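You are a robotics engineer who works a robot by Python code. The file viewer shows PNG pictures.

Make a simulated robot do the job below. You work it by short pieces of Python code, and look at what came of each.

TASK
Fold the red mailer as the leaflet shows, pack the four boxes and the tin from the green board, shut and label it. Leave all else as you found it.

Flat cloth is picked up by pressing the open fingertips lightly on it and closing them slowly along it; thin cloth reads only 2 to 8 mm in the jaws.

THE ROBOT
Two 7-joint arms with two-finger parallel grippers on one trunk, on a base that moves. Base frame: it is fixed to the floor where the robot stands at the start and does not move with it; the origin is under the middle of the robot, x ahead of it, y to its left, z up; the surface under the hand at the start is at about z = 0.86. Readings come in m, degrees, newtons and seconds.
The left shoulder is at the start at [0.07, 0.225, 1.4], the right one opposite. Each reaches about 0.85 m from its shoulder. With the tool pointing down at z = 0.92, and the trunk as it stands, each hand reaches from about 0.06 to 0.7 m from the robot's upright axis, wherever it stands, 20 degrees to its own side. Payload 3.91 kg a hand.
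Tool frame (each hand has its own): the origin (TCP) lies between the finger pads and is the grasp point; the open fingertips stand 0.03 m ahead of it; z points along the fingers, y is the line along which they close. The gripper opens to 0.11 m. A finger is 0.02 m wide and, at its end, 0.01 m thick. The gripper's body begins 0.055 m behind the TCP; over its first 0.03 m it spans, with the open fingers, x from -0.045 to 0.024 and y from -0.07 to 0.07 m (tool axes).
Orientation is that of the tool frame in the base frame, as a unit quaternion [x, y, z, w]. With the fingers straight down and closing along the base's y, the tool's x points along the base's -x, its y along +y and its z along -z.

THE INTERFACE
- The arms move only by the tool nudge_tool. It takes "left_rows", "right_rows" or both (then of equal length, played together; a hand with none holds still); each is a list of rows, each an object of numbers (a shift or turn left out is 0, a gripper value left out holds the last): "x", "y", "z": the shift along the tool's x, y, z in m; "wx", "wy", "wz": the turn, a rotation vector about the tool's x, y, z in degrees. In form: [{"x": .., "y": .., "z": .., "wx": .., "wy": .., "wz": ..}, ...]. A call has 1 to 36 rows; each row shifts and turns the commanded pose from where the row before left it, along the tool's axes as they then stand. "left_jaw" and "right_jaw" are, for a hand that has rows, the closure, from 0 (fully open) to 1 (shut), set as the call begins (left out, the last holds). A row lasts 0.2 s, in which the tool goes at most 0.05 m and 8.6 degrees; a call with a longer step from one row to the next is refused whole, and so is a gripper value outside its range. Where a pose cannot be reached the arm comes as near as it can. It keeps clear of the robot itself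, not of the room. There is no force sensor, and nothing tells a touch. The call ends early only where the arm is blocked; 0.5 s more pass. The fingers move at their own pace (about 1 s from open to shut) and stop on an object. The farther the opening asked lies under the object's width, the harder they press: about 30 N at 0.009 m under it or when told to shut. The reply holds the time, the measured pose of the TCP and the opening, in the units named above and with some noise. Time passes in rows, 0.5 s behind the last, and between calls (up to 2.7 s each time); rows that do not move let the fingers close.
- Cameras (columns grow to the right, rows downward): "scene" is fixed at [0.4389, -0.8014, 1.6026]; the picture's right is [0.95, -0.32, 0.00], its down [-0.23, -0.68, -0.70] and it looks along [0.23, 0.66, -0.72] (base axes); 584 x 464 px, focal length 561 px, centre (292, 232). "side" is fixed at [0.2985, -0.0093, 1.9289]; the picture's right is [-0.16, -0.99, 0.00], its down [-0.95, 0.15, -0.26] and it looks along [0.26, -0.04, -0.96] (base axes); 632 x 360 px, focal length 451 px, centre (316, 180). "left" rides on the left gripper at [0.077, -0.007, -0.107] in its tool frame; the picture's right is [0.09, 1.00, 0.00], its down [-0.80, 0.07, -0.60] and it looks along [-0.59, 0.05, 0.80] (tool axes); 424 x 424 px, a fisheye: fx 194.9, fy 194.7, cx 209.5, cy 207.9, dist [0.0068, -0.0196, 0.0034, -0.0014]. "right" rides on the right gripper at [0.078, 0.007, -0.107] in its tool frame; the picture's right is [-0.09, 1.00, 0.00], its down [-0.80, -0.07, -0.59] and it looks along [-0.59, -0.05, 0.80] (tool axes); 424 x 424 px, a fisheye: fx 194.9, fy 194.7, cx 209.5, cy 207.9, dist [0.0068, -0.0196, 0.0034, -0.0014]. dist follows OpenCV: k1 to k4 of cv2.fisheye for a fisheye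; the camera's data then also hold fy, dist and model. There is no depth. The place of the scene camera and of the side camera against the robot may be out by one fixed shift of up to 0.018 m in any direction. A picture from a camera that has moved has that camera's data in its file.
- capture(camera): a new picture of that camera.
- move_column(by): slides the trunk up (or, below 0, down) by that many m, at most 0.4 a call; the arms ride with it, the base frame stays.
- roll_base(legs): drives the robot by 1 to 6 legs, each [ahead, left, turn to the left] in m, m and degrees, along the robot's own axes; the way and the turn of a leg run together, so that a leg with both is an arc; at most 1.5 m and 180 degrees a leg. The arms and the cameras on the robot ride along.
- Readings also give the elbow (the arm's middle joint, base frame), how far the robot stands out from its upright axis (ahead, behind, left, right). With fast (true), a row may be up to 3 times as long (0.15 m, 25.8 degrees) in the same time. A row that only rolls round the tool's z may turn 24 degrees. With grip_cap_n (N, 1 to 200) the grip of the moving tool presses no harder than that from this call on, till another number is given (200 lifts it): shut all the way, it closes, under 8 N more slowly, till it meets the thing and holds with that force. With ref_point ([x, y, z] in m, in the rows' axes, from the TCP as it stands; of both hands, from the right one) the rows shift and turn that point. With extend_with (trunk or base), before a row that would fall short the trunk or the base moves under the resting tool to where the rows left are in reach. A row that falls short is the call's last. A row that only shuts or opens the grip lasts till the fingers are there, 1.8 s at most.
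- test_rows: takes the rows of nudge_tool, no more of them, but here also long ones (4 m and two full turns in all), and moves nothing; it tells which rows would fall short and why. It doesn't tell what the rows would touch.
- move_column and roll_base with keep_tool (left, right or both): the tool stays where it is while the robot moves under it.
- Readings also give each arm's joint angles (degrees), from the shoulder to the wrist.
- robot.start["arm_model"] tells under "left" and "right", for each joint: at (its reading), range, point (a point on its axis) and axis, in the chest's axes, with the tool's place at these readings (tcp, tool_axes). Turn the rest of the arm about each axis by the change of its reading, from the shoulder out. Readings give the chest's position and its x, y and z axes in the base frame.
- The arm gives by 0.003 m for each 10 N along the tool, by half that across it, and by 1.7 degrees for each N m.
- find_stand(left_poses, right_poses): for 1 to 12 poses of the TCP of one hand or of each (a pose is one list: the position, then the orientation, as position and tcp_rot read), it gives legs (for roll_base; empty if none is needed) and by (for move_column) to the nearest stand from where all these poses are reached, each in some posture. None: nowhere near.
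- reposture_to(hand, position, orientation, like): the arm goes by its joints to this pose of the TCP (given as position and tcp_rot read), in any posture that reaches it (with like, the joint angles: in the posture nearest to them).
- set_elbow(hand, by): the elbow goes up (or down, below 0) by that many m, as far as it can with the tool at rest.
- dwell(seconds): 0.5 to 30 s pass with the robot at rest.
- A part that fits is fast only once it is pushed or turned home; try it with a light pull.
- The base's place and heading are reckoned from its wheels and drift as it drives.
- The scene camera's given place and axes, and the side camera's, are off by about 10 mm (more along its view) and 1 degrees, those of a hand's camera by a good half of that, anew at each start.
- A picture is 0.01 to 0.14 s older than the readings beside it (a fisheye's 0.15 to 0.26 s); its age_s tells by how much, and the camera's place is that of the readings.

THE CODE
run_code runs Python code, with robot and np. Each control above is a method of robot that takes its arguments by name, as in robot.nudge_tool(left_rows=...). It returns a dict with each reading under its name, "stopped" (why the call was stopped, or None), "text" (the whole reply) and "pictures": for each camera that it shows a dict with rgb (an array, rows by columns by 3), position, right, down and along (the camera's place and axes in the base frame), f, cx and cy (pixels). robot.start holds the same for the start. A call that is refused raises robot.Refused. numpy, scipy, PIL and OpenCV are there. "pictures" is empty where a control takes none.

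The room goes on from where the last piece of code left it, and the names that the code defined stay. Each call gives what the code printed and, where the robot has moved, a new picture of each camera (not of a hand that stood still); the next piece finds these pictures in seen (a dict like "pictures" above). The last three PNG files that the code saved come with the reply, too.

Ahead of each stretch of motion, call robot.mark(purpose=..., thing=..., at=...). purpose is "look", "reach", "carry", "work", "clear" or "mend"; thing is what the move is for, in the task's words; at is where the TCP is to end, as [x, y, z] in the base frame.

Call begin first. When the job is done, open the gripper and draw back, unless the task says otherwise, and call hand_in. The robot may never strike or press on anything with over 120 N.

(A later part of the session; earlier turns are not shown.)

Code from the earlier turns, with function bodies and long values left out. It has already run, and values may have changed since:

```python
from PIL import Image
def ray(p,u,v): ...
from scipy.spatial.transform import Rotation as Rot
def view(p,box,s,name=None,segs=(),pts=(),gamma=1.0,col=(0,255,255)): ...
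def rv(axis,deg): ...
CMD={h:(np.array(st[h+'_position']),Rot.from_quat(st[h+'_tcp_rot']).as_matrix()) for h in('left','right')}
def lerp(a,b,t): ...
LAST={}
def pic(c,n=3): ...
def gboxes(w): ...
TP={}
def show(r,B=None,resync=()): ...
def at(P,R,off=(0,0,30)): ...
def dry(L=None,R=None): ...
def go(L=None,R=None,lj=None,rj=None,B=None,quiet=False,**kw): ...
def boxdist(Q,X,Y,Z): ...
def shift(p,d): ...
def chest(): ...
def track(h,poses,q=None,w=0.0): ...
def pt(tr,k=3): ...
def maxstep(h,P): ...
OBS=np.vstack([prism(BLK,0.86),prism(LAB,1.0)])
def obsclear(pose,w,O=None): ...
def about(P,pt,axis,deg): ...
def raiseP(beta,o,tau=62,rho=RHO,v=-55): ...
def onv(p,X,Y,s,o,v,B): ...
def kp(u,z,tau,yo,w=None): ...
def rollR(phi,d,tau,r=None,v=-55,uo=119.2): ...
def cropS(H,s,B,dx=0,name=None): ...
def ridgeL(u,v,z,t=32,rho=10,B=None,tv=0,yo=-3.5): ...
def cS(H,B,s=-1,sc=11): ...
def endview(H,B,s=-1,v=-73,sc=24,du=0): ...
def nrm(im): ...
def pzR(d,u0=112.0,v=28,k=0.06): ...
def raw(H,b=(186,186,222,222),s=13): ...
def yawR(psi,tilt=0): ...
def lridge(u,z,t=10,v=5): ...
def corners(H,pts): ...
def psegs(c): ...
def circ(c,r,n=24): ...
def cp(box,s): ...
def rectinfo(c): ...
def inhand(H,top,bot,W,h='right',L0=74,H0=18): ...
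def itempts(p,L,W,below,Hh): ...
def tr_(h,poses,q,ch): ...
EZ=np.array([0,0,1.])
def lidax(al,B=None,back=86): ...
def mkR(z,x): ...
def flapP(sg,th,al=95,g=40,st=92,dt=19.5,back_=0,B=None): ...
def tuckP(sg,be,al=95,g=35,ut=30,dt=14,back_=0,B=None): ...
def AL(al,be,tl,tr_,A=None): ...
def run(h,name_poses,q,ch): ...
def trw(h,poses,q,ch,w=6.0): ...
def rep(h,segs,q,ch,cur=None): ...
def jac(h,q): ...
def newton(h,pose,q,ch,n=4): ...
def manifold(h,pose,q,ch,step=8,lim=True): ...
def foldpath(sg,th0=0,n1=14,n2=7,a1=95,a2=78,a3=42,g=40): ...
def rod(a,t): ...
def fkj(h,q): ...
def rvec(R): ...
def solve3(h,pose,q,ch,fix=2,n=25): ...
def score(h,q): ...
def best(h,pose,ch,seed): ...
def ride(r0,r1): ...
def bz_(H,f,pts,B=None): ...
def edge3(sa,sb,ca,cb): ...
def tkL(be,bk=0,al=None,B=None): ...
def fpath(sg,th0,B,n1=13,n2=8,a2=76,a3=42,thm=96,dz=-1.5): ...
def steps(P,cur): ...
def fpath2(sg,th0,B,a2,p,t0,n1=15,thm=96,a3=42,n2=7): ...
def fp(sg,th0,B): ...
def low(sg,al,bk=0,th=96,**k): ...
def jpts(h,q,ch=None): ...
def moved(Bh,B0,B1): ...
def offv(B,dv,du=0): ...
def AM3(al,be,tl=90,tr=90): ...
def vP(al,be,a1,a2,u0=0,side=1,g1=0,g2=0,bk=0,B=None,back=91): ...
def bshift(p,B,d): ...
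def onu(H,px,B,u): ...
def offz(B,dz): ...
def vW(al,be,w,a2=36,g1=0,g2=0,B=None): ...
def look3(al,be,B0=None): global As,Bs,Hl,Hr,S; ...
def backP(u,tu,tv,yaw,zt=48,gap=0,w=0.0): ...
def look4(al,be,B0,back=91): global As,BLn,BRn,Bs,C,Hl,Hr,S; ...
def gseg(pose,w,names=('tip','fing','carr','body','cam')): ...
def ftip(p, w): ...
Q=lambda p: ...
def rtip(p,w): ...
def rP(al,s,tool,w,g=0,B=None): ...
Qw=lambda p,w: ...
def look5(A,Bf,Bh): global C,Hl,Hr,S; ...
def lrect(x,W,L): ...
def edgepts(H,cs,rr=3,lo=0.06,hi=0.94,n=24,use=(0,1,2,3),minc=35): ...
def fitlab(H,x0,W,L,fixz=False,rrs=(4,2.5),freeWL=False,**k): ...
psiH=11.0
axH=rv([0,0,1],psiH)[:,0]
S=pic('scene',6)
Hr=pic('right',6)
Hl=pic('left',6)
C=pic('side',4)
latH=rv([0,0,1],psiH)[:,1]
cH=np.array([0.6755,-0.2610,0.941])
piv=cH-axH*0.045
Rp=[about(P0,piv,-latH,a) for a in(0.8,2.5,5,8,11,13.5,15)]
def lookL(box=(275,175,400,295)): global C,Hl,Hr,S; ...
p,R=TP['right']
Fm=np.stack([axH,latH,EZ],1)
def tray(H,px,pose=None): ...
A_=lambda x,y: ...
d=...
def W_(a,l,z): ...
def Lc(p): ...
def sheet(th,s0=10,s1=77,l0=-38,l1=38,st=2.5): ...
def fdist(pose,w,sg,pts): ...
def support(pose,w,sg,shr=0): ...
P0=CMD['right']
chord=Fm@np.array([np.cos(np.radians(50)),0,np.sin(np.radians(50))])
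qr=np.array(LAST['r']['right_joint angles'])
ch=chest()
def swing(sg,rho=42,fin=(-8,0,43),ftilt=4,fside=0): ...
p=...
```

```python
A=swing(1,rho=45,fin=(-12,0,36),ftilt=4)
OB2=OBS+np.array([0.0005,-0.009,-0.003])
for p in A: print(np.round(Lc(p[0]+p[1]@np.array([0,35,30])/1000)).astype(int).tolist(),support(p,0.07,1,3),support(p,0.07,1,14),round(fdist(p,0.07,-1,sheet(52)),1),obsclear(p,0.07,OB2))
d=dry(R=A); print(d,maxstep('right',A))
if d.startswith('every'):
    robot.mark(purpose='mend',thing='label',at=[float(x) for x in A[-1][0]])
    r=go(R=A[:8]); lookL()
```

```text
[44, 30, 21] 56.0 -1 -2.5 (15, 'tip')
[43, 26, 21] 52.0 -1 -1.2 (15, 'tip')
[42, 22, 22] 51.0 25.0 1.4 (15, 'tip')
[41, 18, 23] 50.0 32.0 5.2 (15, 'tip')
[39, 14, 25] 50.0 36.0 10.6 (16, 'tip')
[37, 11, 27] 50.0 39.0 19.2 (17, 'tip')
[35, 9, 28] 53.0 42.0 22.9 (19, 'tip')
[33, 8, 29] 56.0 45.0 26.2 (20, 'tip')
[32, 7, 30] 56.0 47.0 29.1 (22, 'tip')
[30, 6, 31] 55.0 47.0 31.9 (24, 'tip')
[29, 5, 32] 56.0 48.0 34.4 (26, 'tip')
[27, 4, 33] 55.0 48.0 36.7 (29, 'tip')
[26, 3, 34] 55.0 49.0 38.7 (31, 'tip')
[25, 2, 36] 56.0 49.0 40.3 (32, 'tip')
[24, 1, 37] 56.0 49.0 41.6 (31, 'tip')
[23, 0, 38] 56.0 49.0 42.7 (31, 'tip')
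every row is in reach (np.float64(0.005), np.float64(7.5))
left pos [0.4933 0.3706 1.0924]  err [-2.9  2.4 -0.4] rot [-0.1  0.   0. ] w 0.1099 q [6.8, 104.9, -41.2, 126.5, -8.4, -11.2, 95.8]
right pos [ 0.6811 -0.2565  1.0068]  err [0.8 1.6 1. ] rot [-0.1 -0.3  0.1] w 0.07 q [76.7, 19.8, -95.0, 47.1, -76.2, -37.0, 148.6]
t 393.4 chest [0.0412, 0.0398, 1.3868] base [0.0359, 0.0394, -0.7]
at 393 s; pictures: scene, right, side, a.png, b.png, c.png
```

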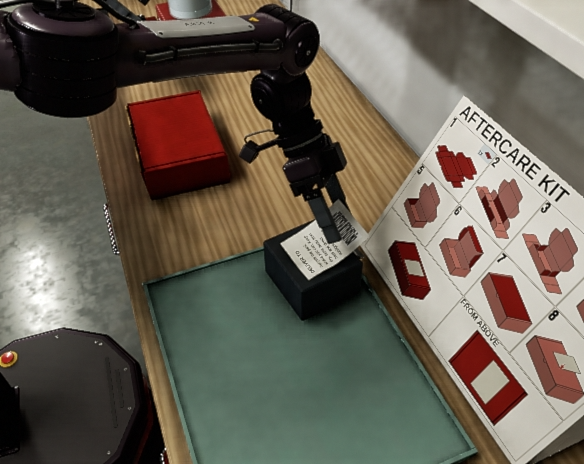

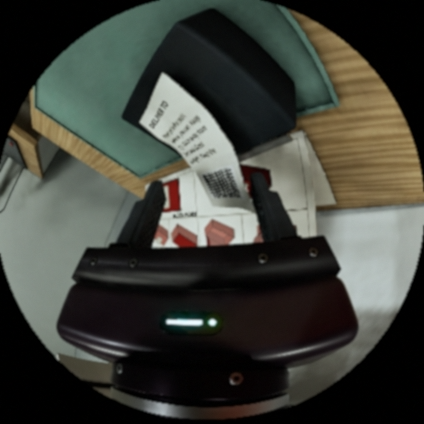

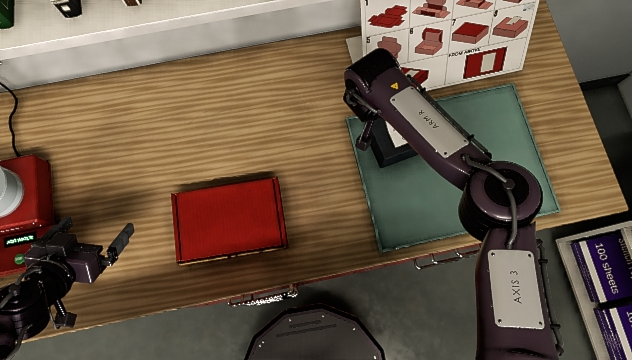

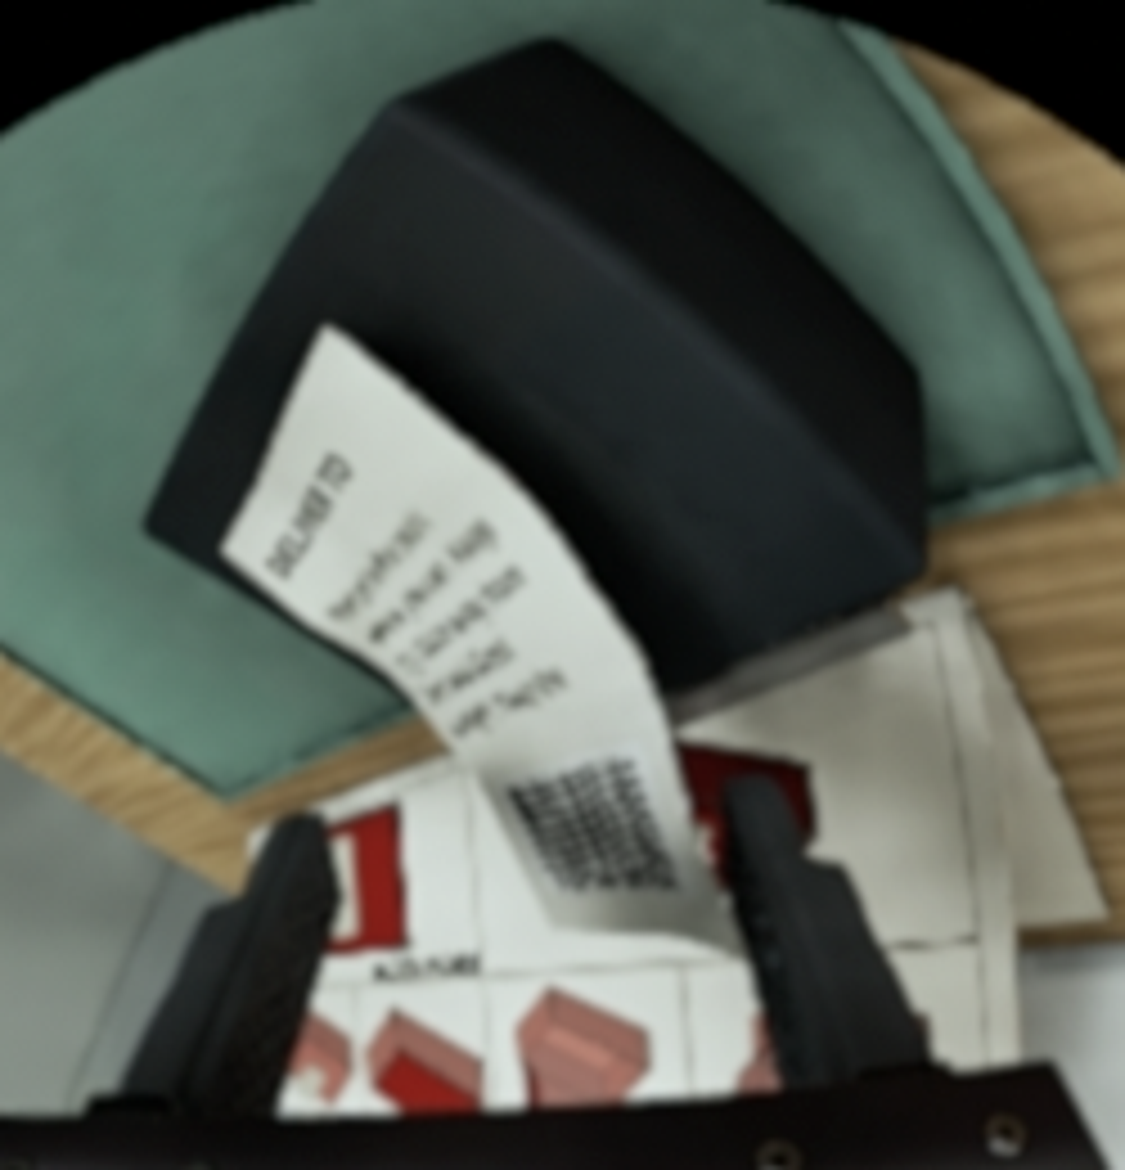

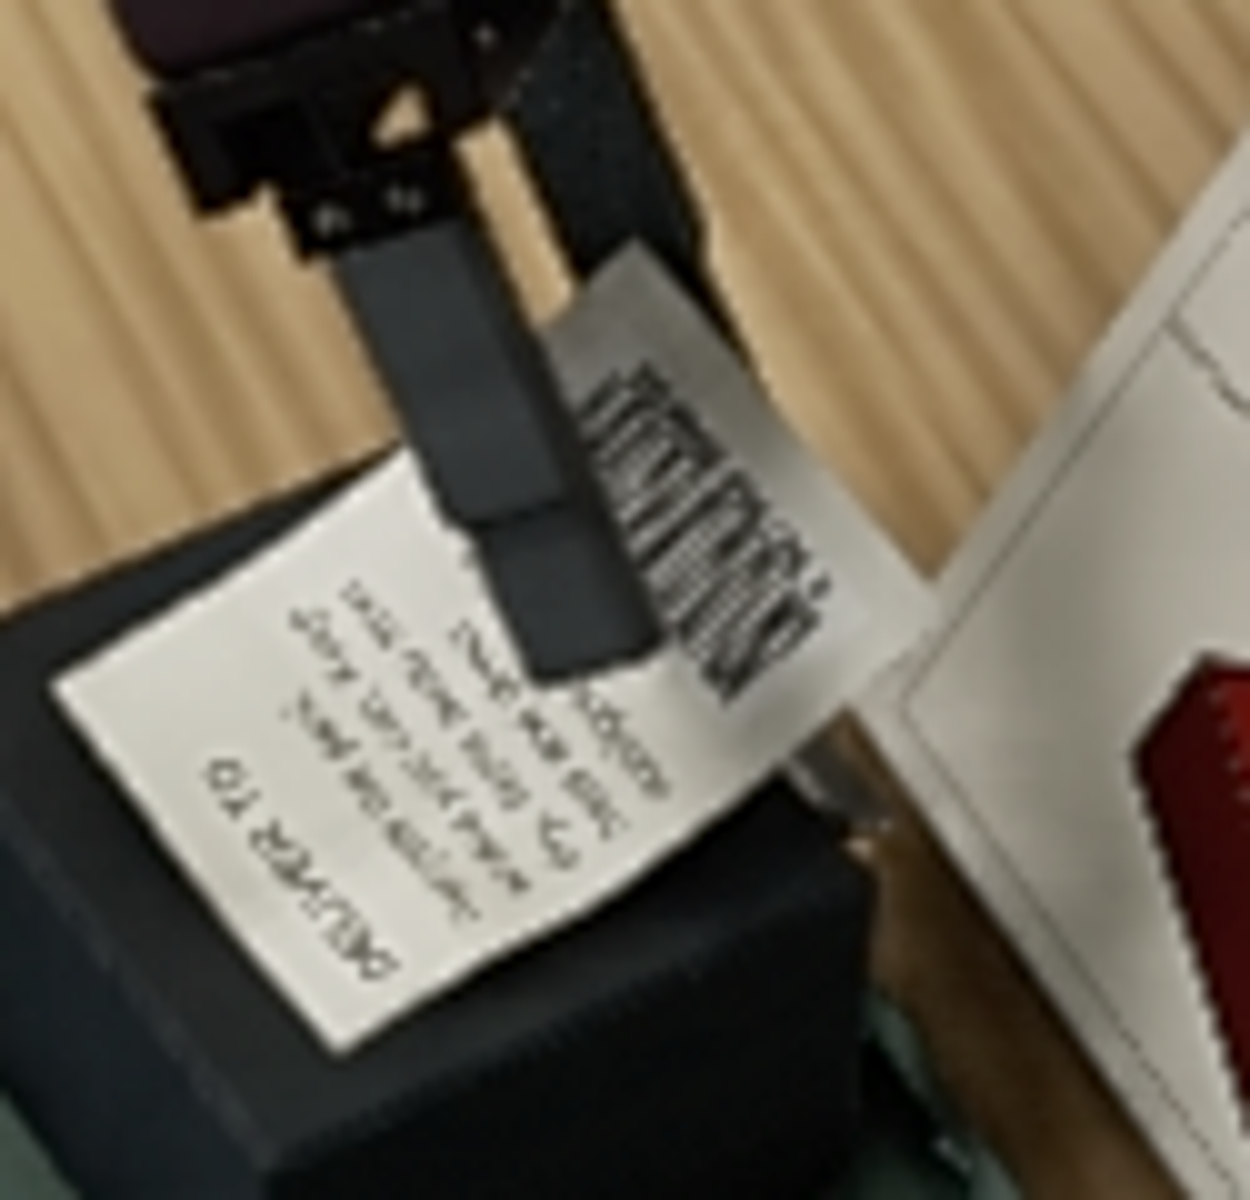

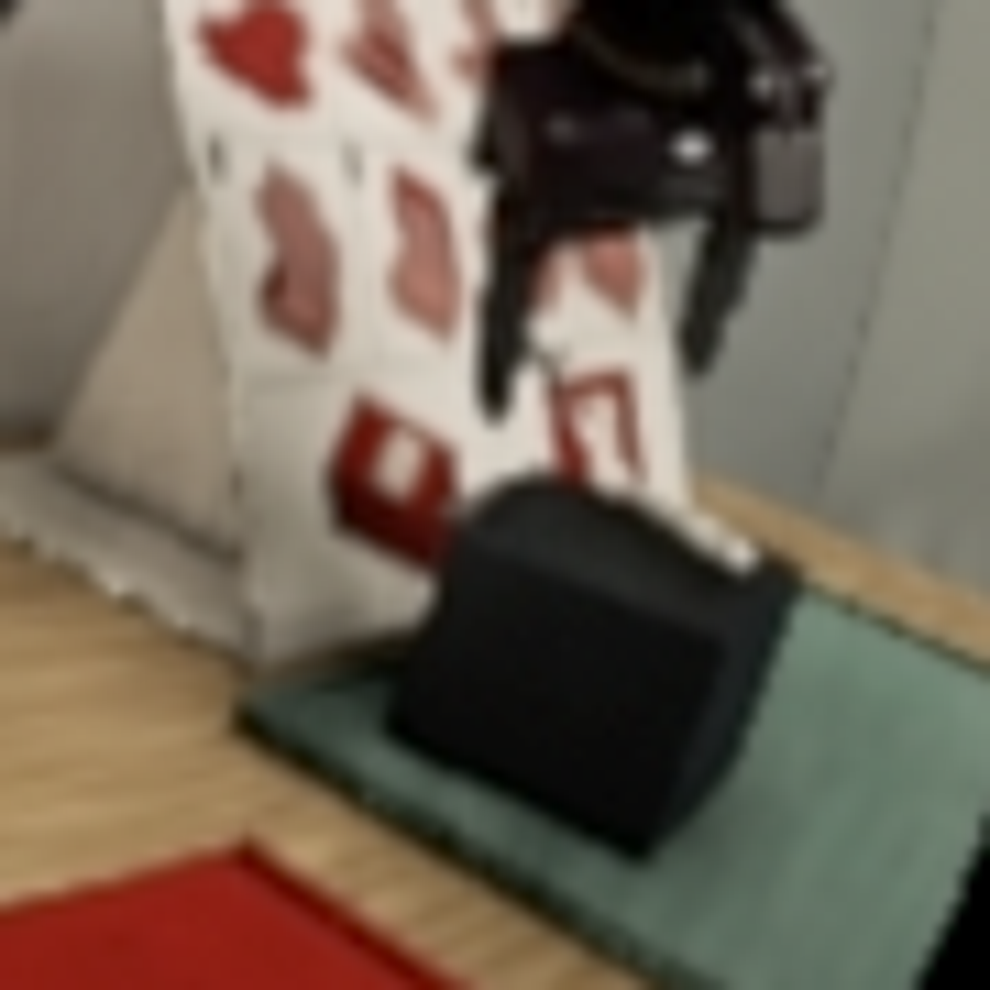

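```python
def toH(H):   # fixed camera expressed in the hand's present frame
    Q=rv([0,0,1],psiH-11.55); H2=dict(H); H2['position']=cH+Q@(np.array(H['position'])-np.array([0.67518,-0.25117,0.945]))
    for k in('right','down','along'): H2[k]=Q@np.array(H[k])
    return H2
def tri2(obs):
    A_=np.zeros((3,3)); b=np.zeros(3)
    for H,px in obs:
        d=ray(H,*px); M=np.eye(3)-np.outer(d,d); A_+=M; b+=M@np.array(H['position'])
    X=np.linalg.solve(A_,b); return X,[round(float(np.linalg.norm(np.cross(X-np.array(H['position']),ray(H,*px))))*1000,1) for H,px in obs]
SH=toH(S); sp=lambda x,y:(x/10+275-0.45,y/10+175-0.45); hp=lambda x,y:(x/4.5+90-0.39,y/4.5-0.39)
p,R=TP['right']; CO={}
for nm,a,b in(('NL',(50,683),(326,322)),('NR',(340,1055),(221,548)),('FL',(636,238),(745,960)),('FR',(945,615),(553,925))):
    X,e=tri2([(SH,sp(*a)),(Hr,hp(*b))]); CO[nm]=X; print(nm,np.round(Lc(X),1),'tool',np.round((X-p)@R*1000,1),e)
for a,b in(('NL','NR'),('FL','FR'),('NL','FL'),('NR','FR')): print(a,b,round(np.linalg.norm(CO[a]-CO[b])*1000,1))
print('tool axes',np.round(Fm.T@R,2).T.tolist())
view(SH,(300,185,380,265),15,'b.png',gseg(TP['right'],0.070,('tip','fing')),pts=list(CO.values()),gamma=0.6)
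view(Hr,(170,130,300,260),10,'a.png',gseg(TP['right'],0.070,('tip','fing')),pts=list(CO.values()),gamma=0.7)
view(Hr,(170,130,300,260),10,'c.png',gamma=1.3)
```

```text
NL [-69.2  28.7  12.4] tool [ 91.7 -19.   20.6] [0.4, 0.4]
NR [-64.2 -47.2   0.2] tool [ 53.4 -60.7  72.9] [0.5, 0.5]
FL [31.6 24.4 59.7] tool [-3.9 33.  -3.2] [0.3, 0.3]
FR [ 40.8 -46.5  36.4] tool [-37.3   1.   56. ] [0.9, 0.9]
NL NR 77.0
FL FR 75.1
NL FL 111.4
NR FR 111.0
tool axes [[-0.71, 0.53, -0.46], [0.69, 0.65, -0.32], [0.13, -0.55, -0.83]]
at 393 s; pictures: b.png, a.png, c.png
```

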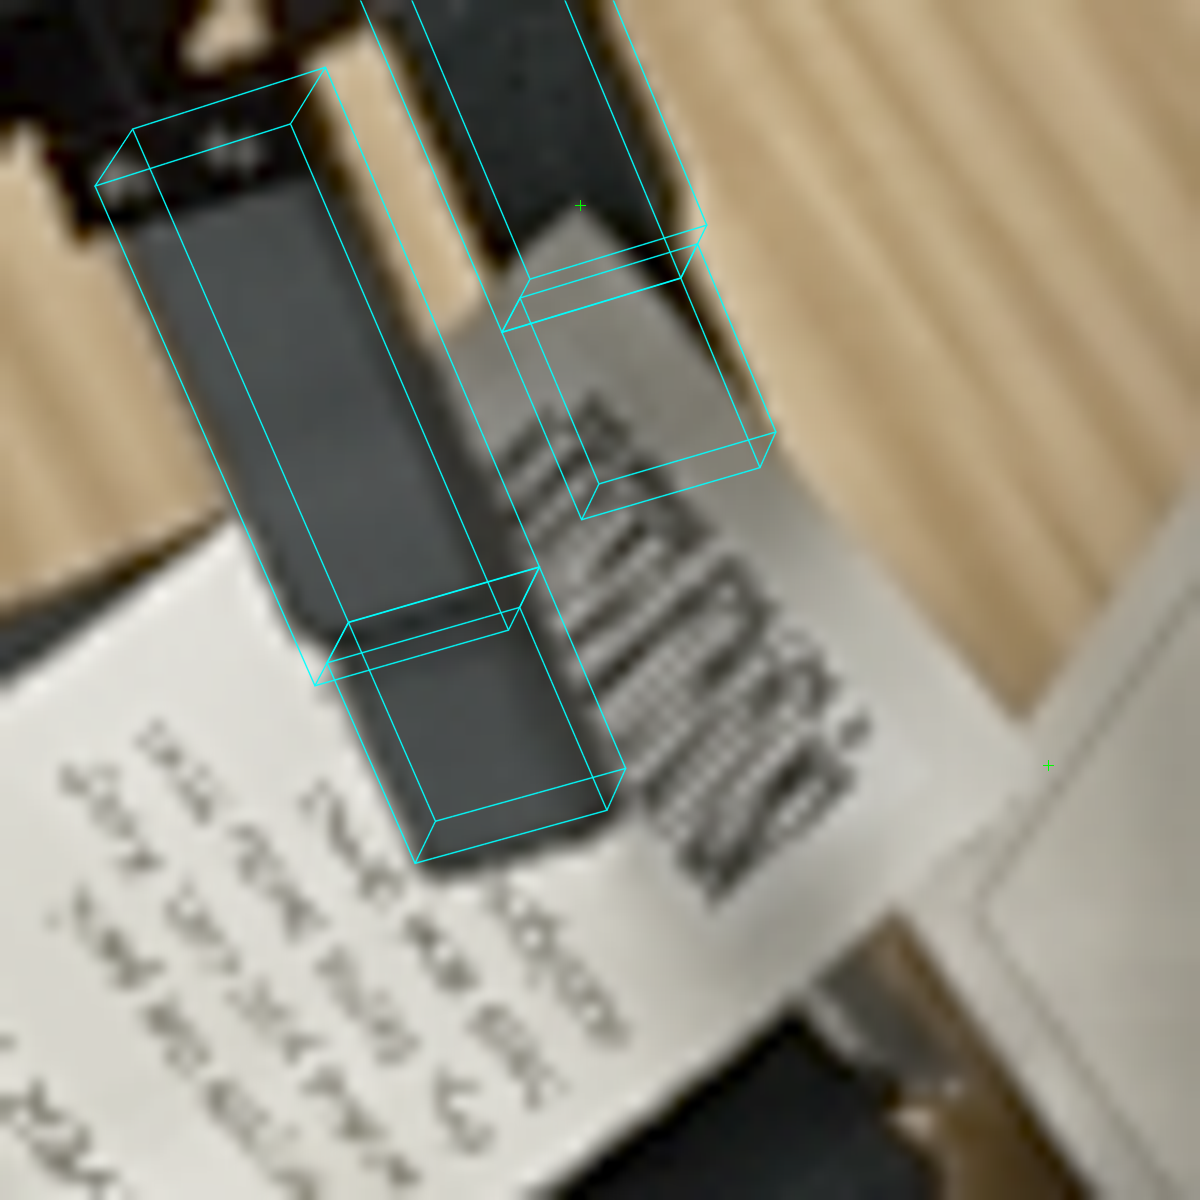

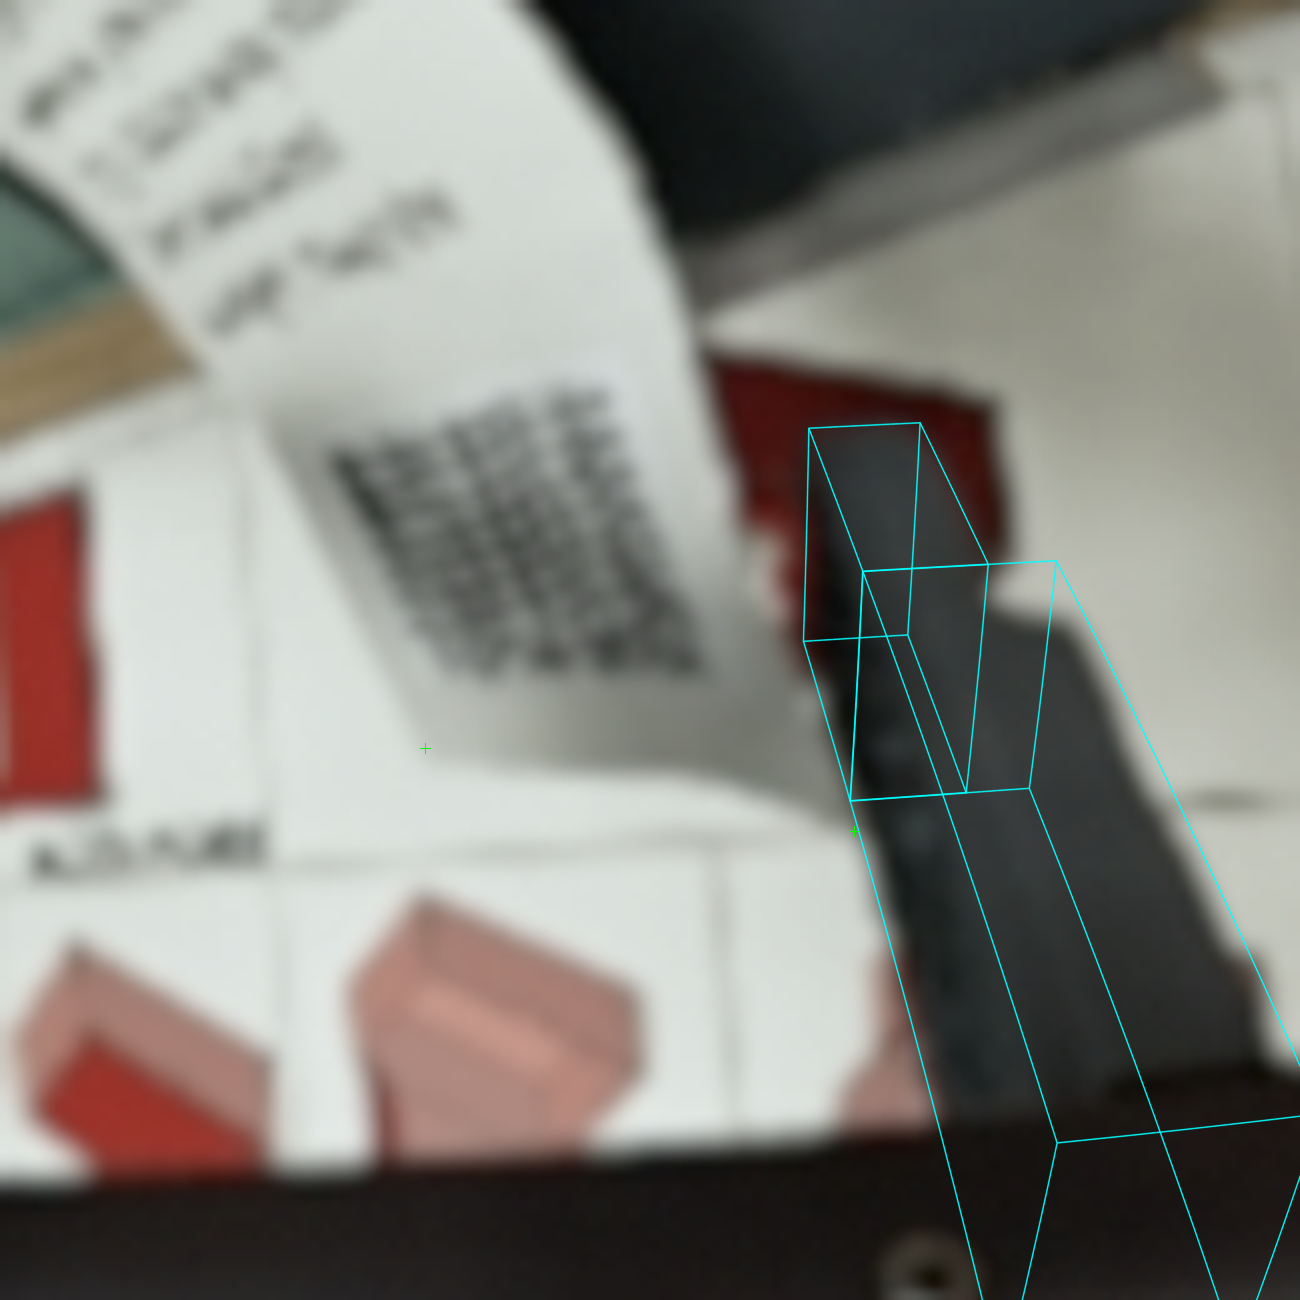

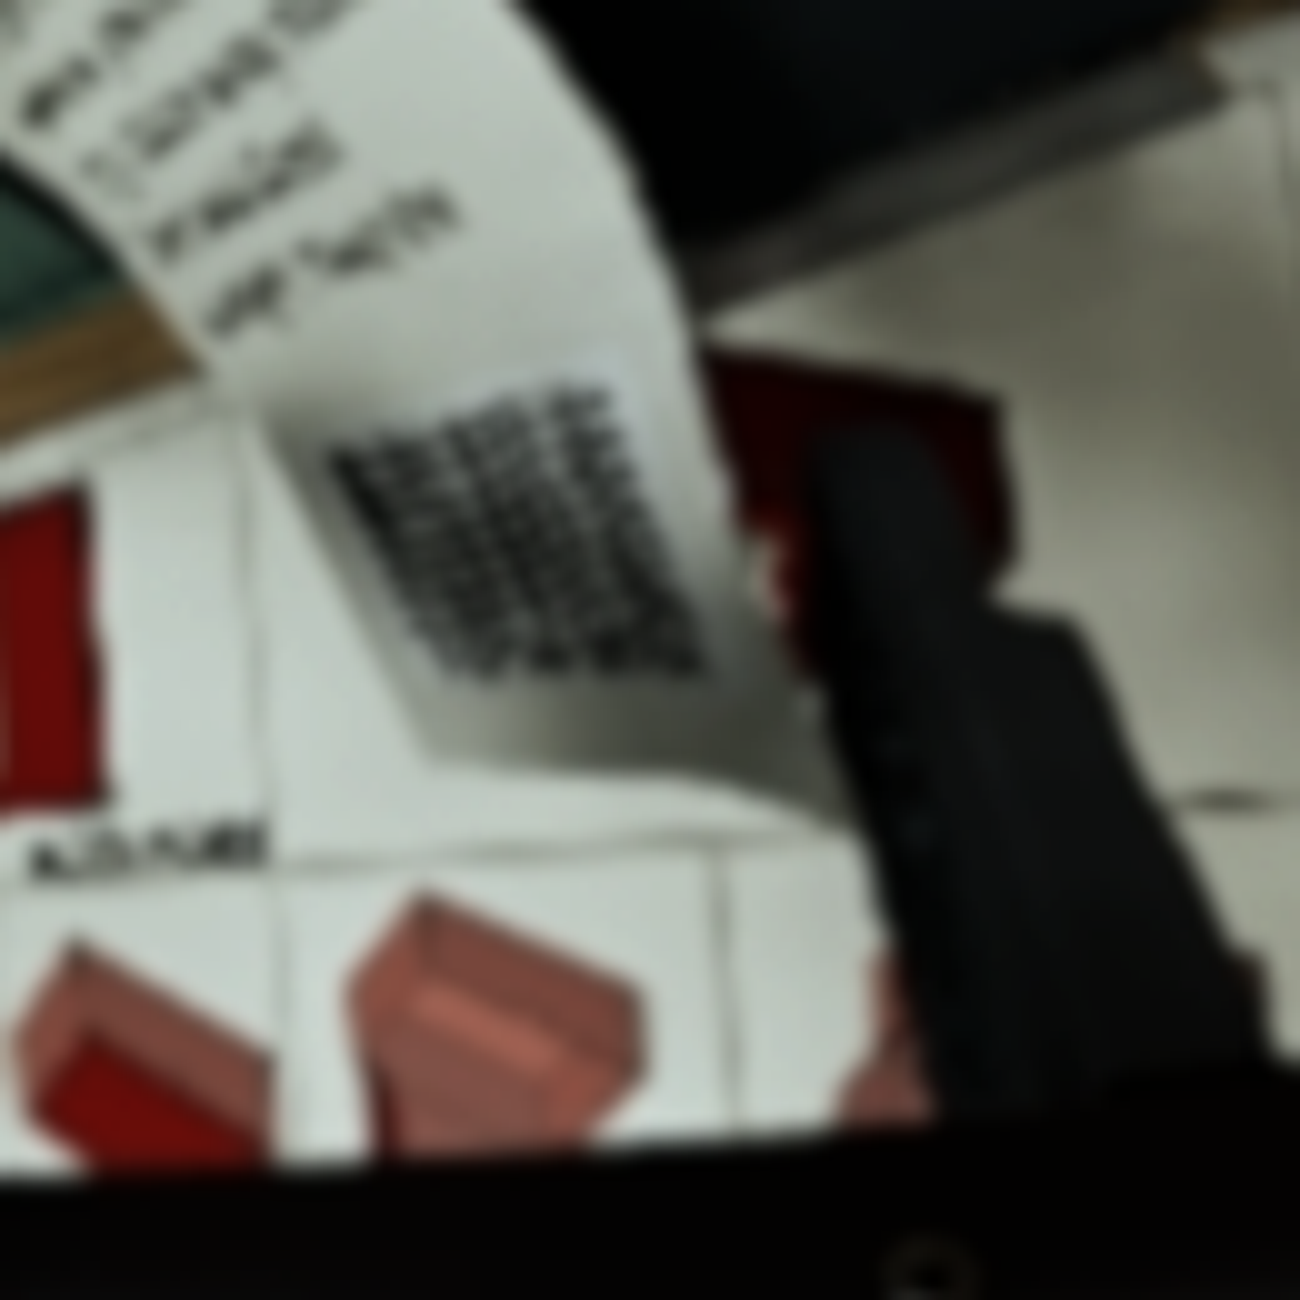

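```python
P0=CMD['right']; Pc=P0[0]+P0[1]@np.array([-4,35,-3])/1000; axr=P0[1]@np.array([0.58,0,-0.28])/0.644
def cl(a,s,up=0):
    p=about(P0,Pc,axr,a); return (p[0]+p[1][:,1]*s/1000+[0,0,up/1000],p[1])
Rp=[cl(5,0),cl(12,6),cl(18,14),cl(21,22),cl(22,26),cl(22,26)]
for p,w in zip(Rp,(0.07,0.05,0.028,0.006,0.001,0.001)):
    print(np.round(Fm.T@p[1],2).T.tolist(),'Ltip',np.round(Lc(p[0]+p[1]@np.array([0,w*500,30])/1000)).tolist(),'pad at corner',np.round(Lc(p[0]+p[1]@np.array([-4,w*500,-3])/1000)).tolist(),obsclear(p,w,OB2))
pt(track('right',Rp),1); print(maxstep('right',Rp),dry(R=Rp+[shift(Rp[-1],[-10,10,40]),shift(Rp[-1],[-30,30,70])]))
```

```text
[[-0.74, 0.51, -0.44], [0.67, 0.62, -0.4], [0.07, -0.59, -0.8]] Ltip [31.0, 6.0, 30.0] pad at corner [32.0, 24.0, 58.0] (21, 'tip')
[[-0.77, 0.48, -0.42], [0.64, 0.58, -0.51], [-0.0, -0.66, -0.75]] Ltip [26.0, 2.0, 34.0] pad at corner [29.0, 22.0, 60.0] (24, 'tip')
[[-0.8, 0.45, -0.39], [0.6, 0.53, -0.6], [-0.06, -0.71, -0.7]] Ltip [23.0, -1.0, 37.0] pad at corner [28.0, 20.0, 62.0] (27, 'tip')
[[-0.81, 0.44, -0.38], [0.58, 0.51, -0.64], [-0.09, -0.74, -0.67]] Ltip [20.0, -4.0, 41.0] pad at corner [26.0, 19.0, 64.0] (30, 'tip')
[[-0.82, 0.44, -0.38], [0.57, 0.5, -0.65], [-0.1, -0.75, -0.66]] Ltip [21.0, -3.0, 40.0] pad at corner [27.0, 20.0, 63.0] (30, 'tip')
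[[-0.82, 0.44, -0.38], [0.57, 0.5, -0.65], [-0.1, -0.75, -0.66]] Ltip [21.0, -3.0, 40.0] pad at corner [27.0, 20.0, 63.0] (30, 'tip')
   [76, 14, -96, 37, -79, -37, 146] 0.0 0.0
   [75, 2, -96, 17, -78, -39, 136] 0.0 0.0
   [72, -4, -73, 3, -63, -64, 112] 0.0 0.0
   [70, -4, -64, 3, -51, -74, 98] 0.0 0.0
   [69, -5, -62, 3, -45, -76, 93] 0.0 0.0
   [69, -5, -62, 3, -45, -76, 93] 0.0 0.0
   [69, -5, -62, 3, -45, -76, 93] 0.0 0.0
(np.float64(0.008), np.float64(7.0)) every row is in reach
at 393 s; pictures: scene, side
```

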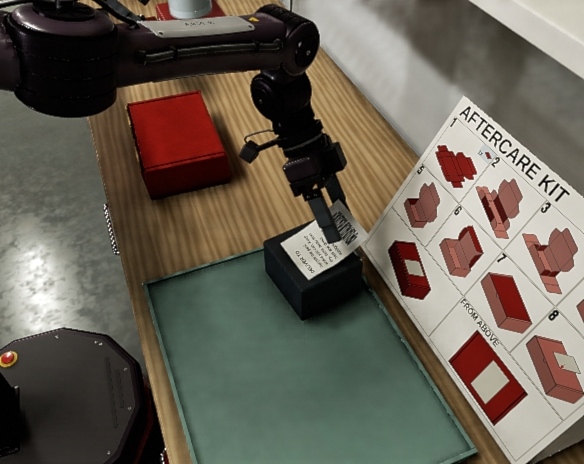

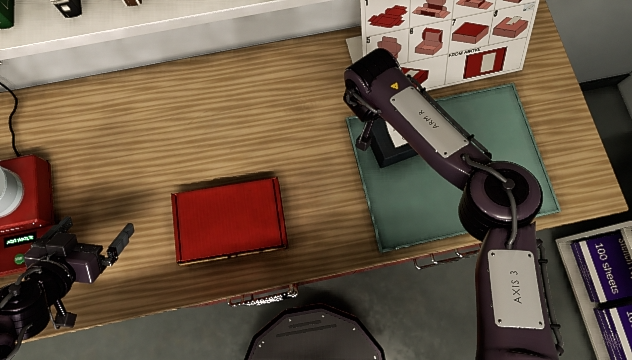

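```python
def cl(a,s,ax):
    p=about(P0,Pc,ax,a); return (p[0]+p[1][:,1]*s/1000,p[1])
nl=np.cross(CO['FR']-CO['FL'],CO['NL']-CO['FL']); nl/=np.linalg.norm(nl); nl*=np.sign(nl[2])
for ax in(-axH,-(axH*0.97+latH*0.25)):
    ax=ax/np.linalg.norm(ax); Rq=[cl(4,0,ax),cl(10,5,ax),cl(15,12,ax),cl(18,19,ax),cl(18.5,22,ax),cl(18.5,22,ax)]
    for p,w in zip(Rq,(0.07,0.05,0.028,0.006,0.001,0.001)):
        print(np.round(Fm.T@p[1],2).T[1:].tolist(),round(np.degrees(np.arccos(-p[1][:,1]@nl))),'Ltip',np.round(Lc(p[0]+p[1]@np.array([0,w*500,30])/1000)).tolist(),'pad at corner',np.round(Lc(p[0]+p[1]@np.array([-4,w*500,-3])/1000)).tolist(),obsclear(p,w,OB2))
    pt(track('right',Rq),1); print(maxstep('right',Rq))
    if np.allclose(ax,-axH): Rp=Rq
print(dry(R=Rp))
```

```text
[[0.69, 0.62, -0.36], [0.12, -0.6, -0.79]] 37 Ltip [33.0, 6.0, 30.0] pad at corner [32.0, 24.0, 58.0] (21, 'tip')
[[0.69, 0.58, -0.43], [0.12, -0.68, -0.72]] 33 Ltip [30.0, 0.0, 34.0] pad at corner [28.0, 21.0, 60.0] (24, 'tip')
[[0.69, 0.54, -0.48], [0.12, -0.74, -0.66]] 30 Ltip [27.0, -4.0, 38.0] pad at corner [26.0, 19.0, 62.0] (27, 'tip')
[[0.69, 0.52, -0.5], [0.12, -0.77, -0.62]] 28 Ltip [24.0, -7.0, 42.0] pad at corner [23.0, 17.0, 64.0] (30, 'tip')
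[[0.69, 0.51, -0.51], [0.12, -0.78, -0.61]] 28 Ltip [25.0, -7.0, 42.0] pad at corner [23.0, 18.0, 64.0] (30, 'tip')
[[0.69, 0.51, -0.51], [0.12, -0.78, -0.61]] 28 Ltip [25.0, -7.0, 42.0] pad at corner [23.0, 18.0, 64.0] (30, 'tip')
   [76, 18, -97, 44, -77, -39, 150] 0.0 0.0
   [75, 13, -99, 40, -78, -43, 151] 0.0 0.0
   [74, 8, -101, 33, -77, -46, 150] 0.0 0.0
   [73, 3, -102, 27, -75, -48, 148] 0.0 0.0
   [72, 2, -102, 24, -74, -48, 147] 0.0 0.0
   [72, 2, -102, 24, -74, -48, 147] 0.0 0.0
   [72, 2, -102, 24, -74, -48, 147] 0.0 0.0
(np.float64(0.007), np.float64(6.0))
[[0.7, 0.62, -0.35], [0.14, -0.6, -0.79]] 38 Ltip [34.0, 6.0, 30.0] pad at corner [32.0, 24.0, 58.0] (21, 'tip')
[[0.71, 0.59, -0.39], [0.16, -0.68, -0.72]] 35 Ltip [31.0, 1.0, 34.0] pad at corner [28.0, 21.0, 60.0] (24, 'tip')
[[0.72, 0.55, -0.43], [0.17, -0.73, -0.66]] 33 Ltip [28.0, -4.0, 38.0] pad at corner [25.0, 19.0, 62.0] (27, 'tip')
[[0.72, 0.53, -0.44], [0.18, -0.77, -0.62]] 32 Ltip [26.0, -7.0, 41.0] pad at corner [23.0, 17.0, 64.0] (29, 'tip')
[[0.72, 0.52, -0.45], [0.18, -0.77, -0.61]] 32 Ltip [26.0, -7.0, 41.0] pad at corner [23.0, 17.0, 64.0] (29, 'tip')
[[0.72, 0.52, -0.45], [0.18, -0.77, -0.61]] 32 Ltip [26.0, -7.0, 41.0] pad at corner [23.0, 17.0, 64.0] (29, 'tip')
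   [76, 19, -97, 46, -76, -40, 150] 0.0 0.0
   [75, 15, -99, 44, -77, -44, 153] 0.0 0.0
   [74, 11, -101, 40, -76, -48, 154] 0.0 0.0
   [73, 8, -102, 36, -75, -50, 154] 0.0 0.0
   [73, 7, -102, 34, -74, -50, 153] 0.0 0.0
   [73, 7, -102, 34, -74, -50, 153] 0.0 0.0
   [73, 7, -102, 34, -74, -50, 153] 0.0 0.0
(np.float64(0.007), np.float64(6.0))
every row is in reach
at 393 s; pictures: scene, side
```

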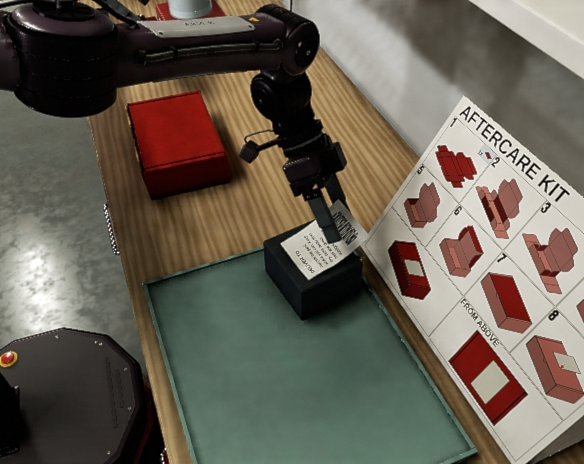

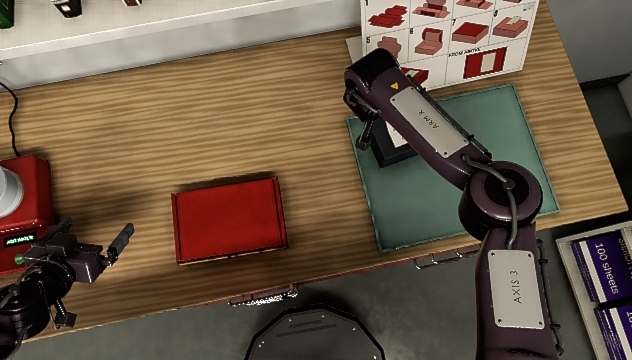

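```python
robot.mark(purpose='mend',thing='label',at=[float(x) for x in Rp[-1][0]])
r=go(R=Rp,rj=1.0,grip_cap_n=15); lookL()
```

```text
left pos [0.4933 0.3707 1.0923]  err [-2.9  2.5 -0.5] rot [-0.1  0.   0. ] w 0.1099 q [6.8, 104.9, -41.2, 126.6, -8.5, -11.3, 95.8]
right pos [ 0.6937 -0.2408  1.0029]  err [1.3 0.1 1.6] rot [-0.2 -0.1 -0.1] w 0.0303 q [73.1, 2.1, -101.9, 25.4, -75.3, -48.5, 147.7]
t 395.4 chest [0.0392, 0.0407, 1.3864] base [0.0359, 0.0394, -0.7]
at 396 s; pictures: scene, right, side, a.png, b.png, c.png
```

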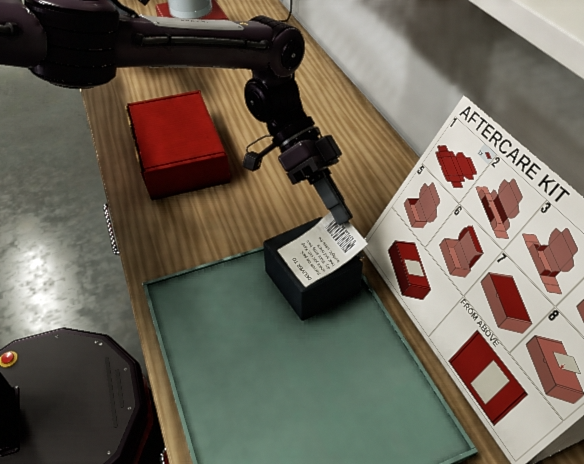

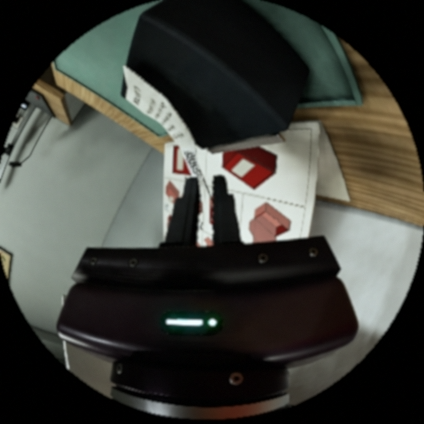

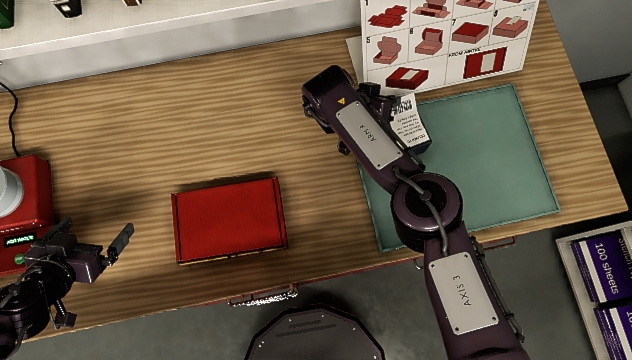

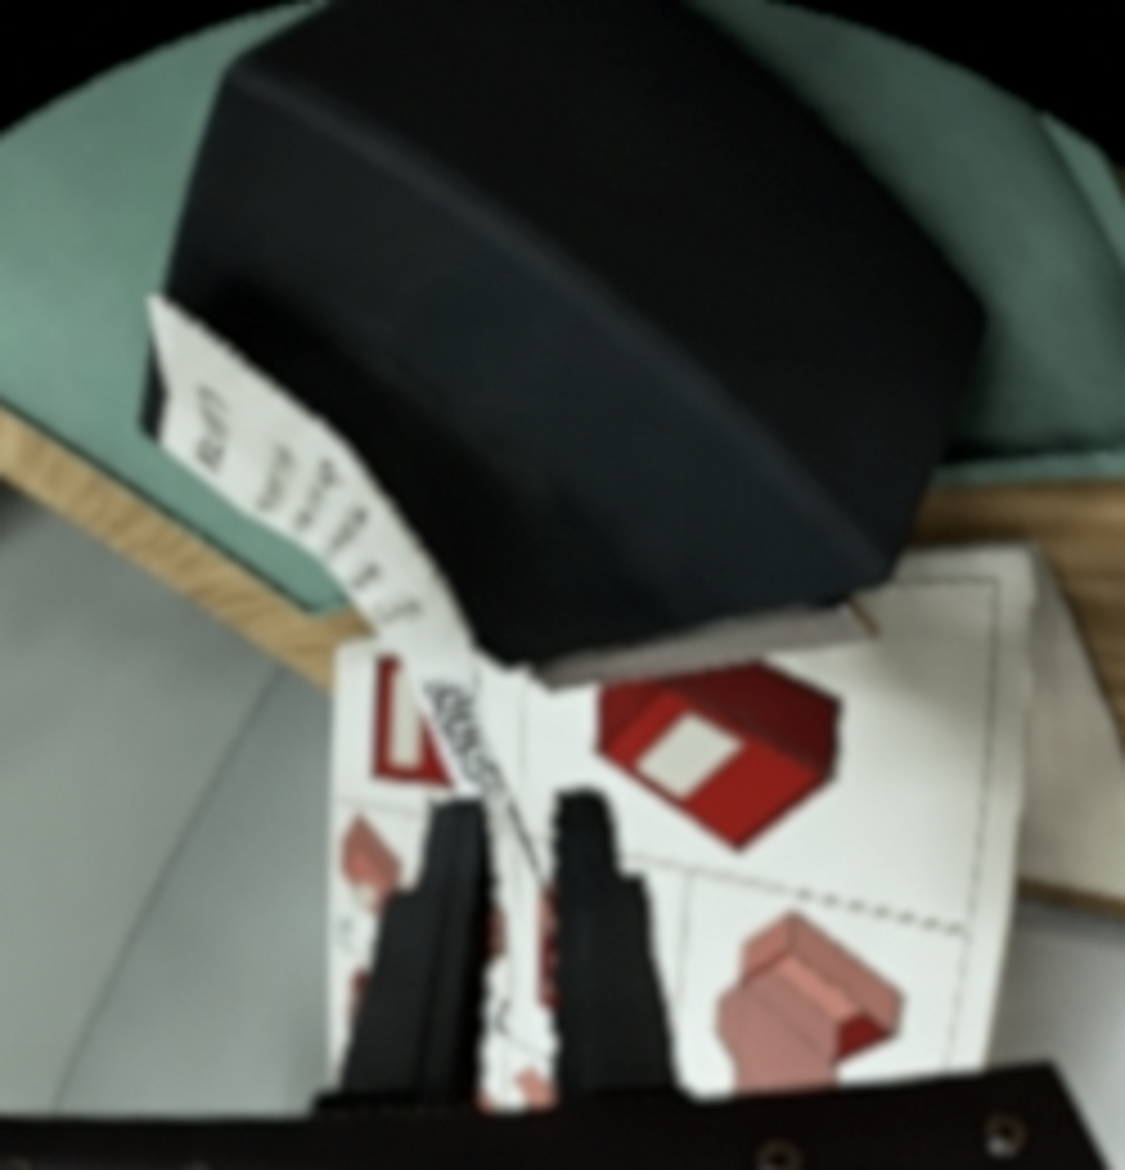

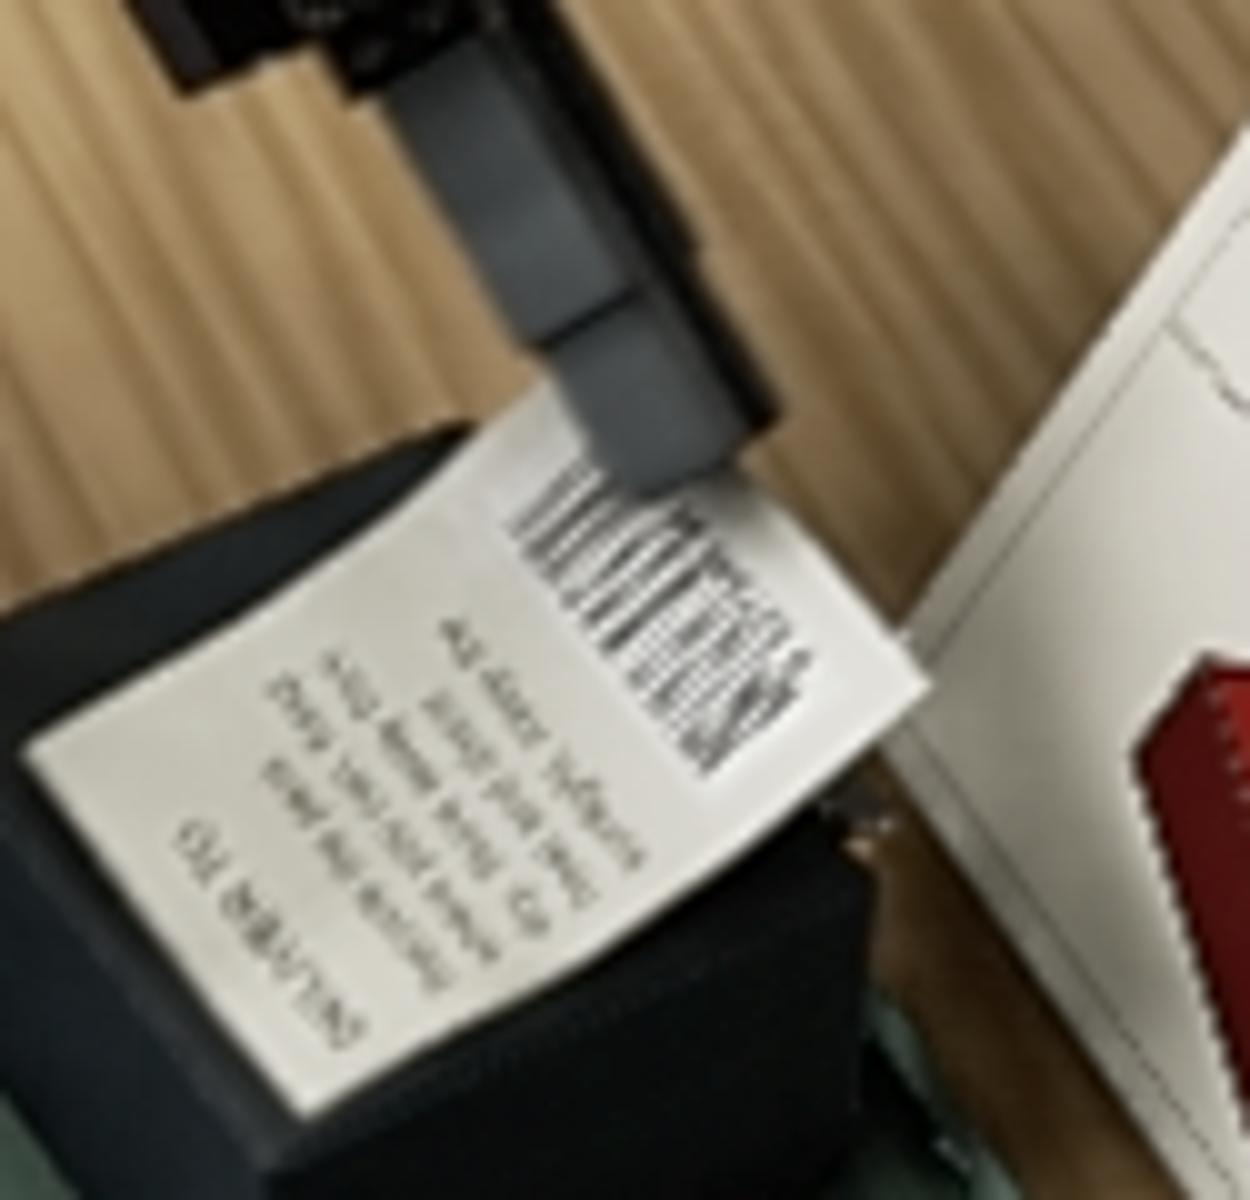

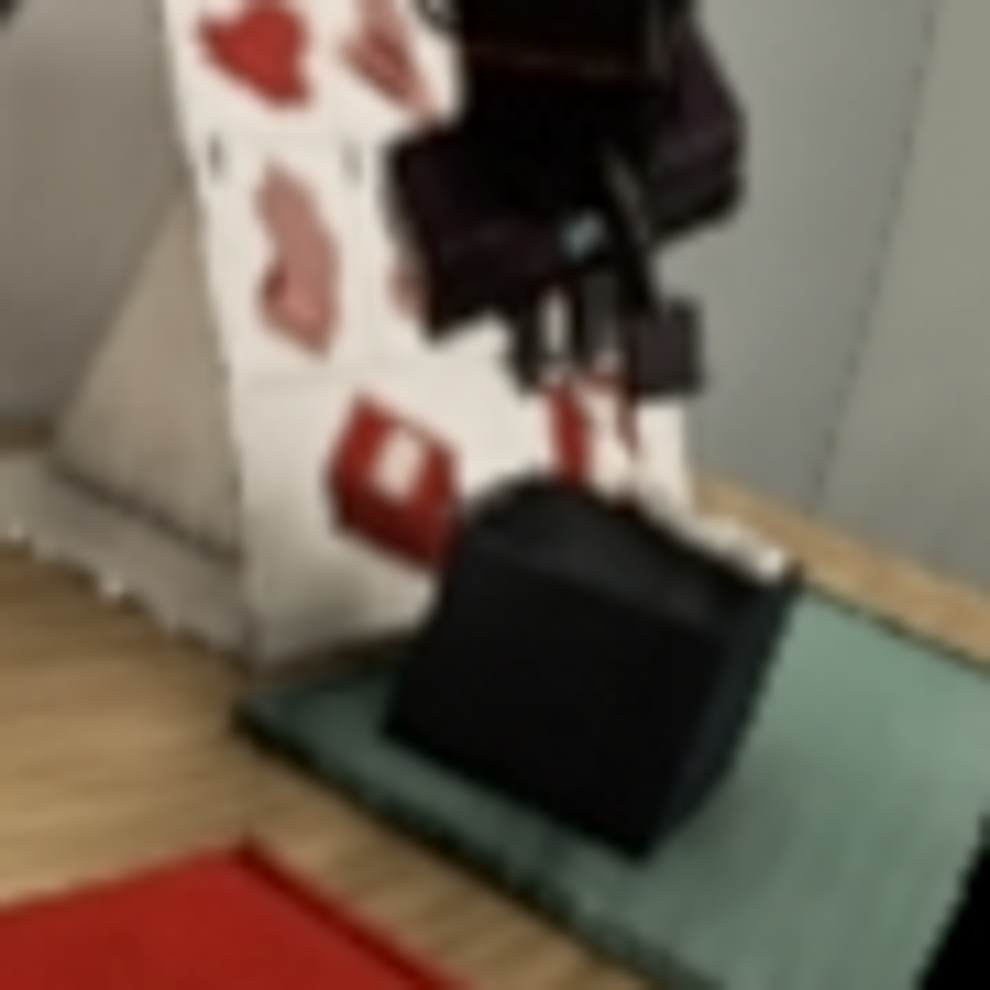

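```python
r=robot.dwell(seconds=0.8); show(r); lookL()
```

```text
left pos [0.4933 0.3708 1.0923]  err [-2.9  2.6 -0.5] rot [-0.1  0.   0.1] w 0.1099 q [6.8, 104.9, -41.2, 126.6, -8.5, -11.3, 95.8]
right pos [ 0.6952 -0.2396  1.0032]  err [2.8 1.3 1.9] rot [-0.2  0.1  0. ] w 0.0004 q [73.1, 1.8, -101.8, 24.8, -75.1, -48.4, 147.1]
t 397.2 chest [0.0392, 0.0408, 1.3864] base [0.0359, 0.0394, -0.7]
at 397 s; pictures: scene, right, side, a.png, b.png, c.png
```

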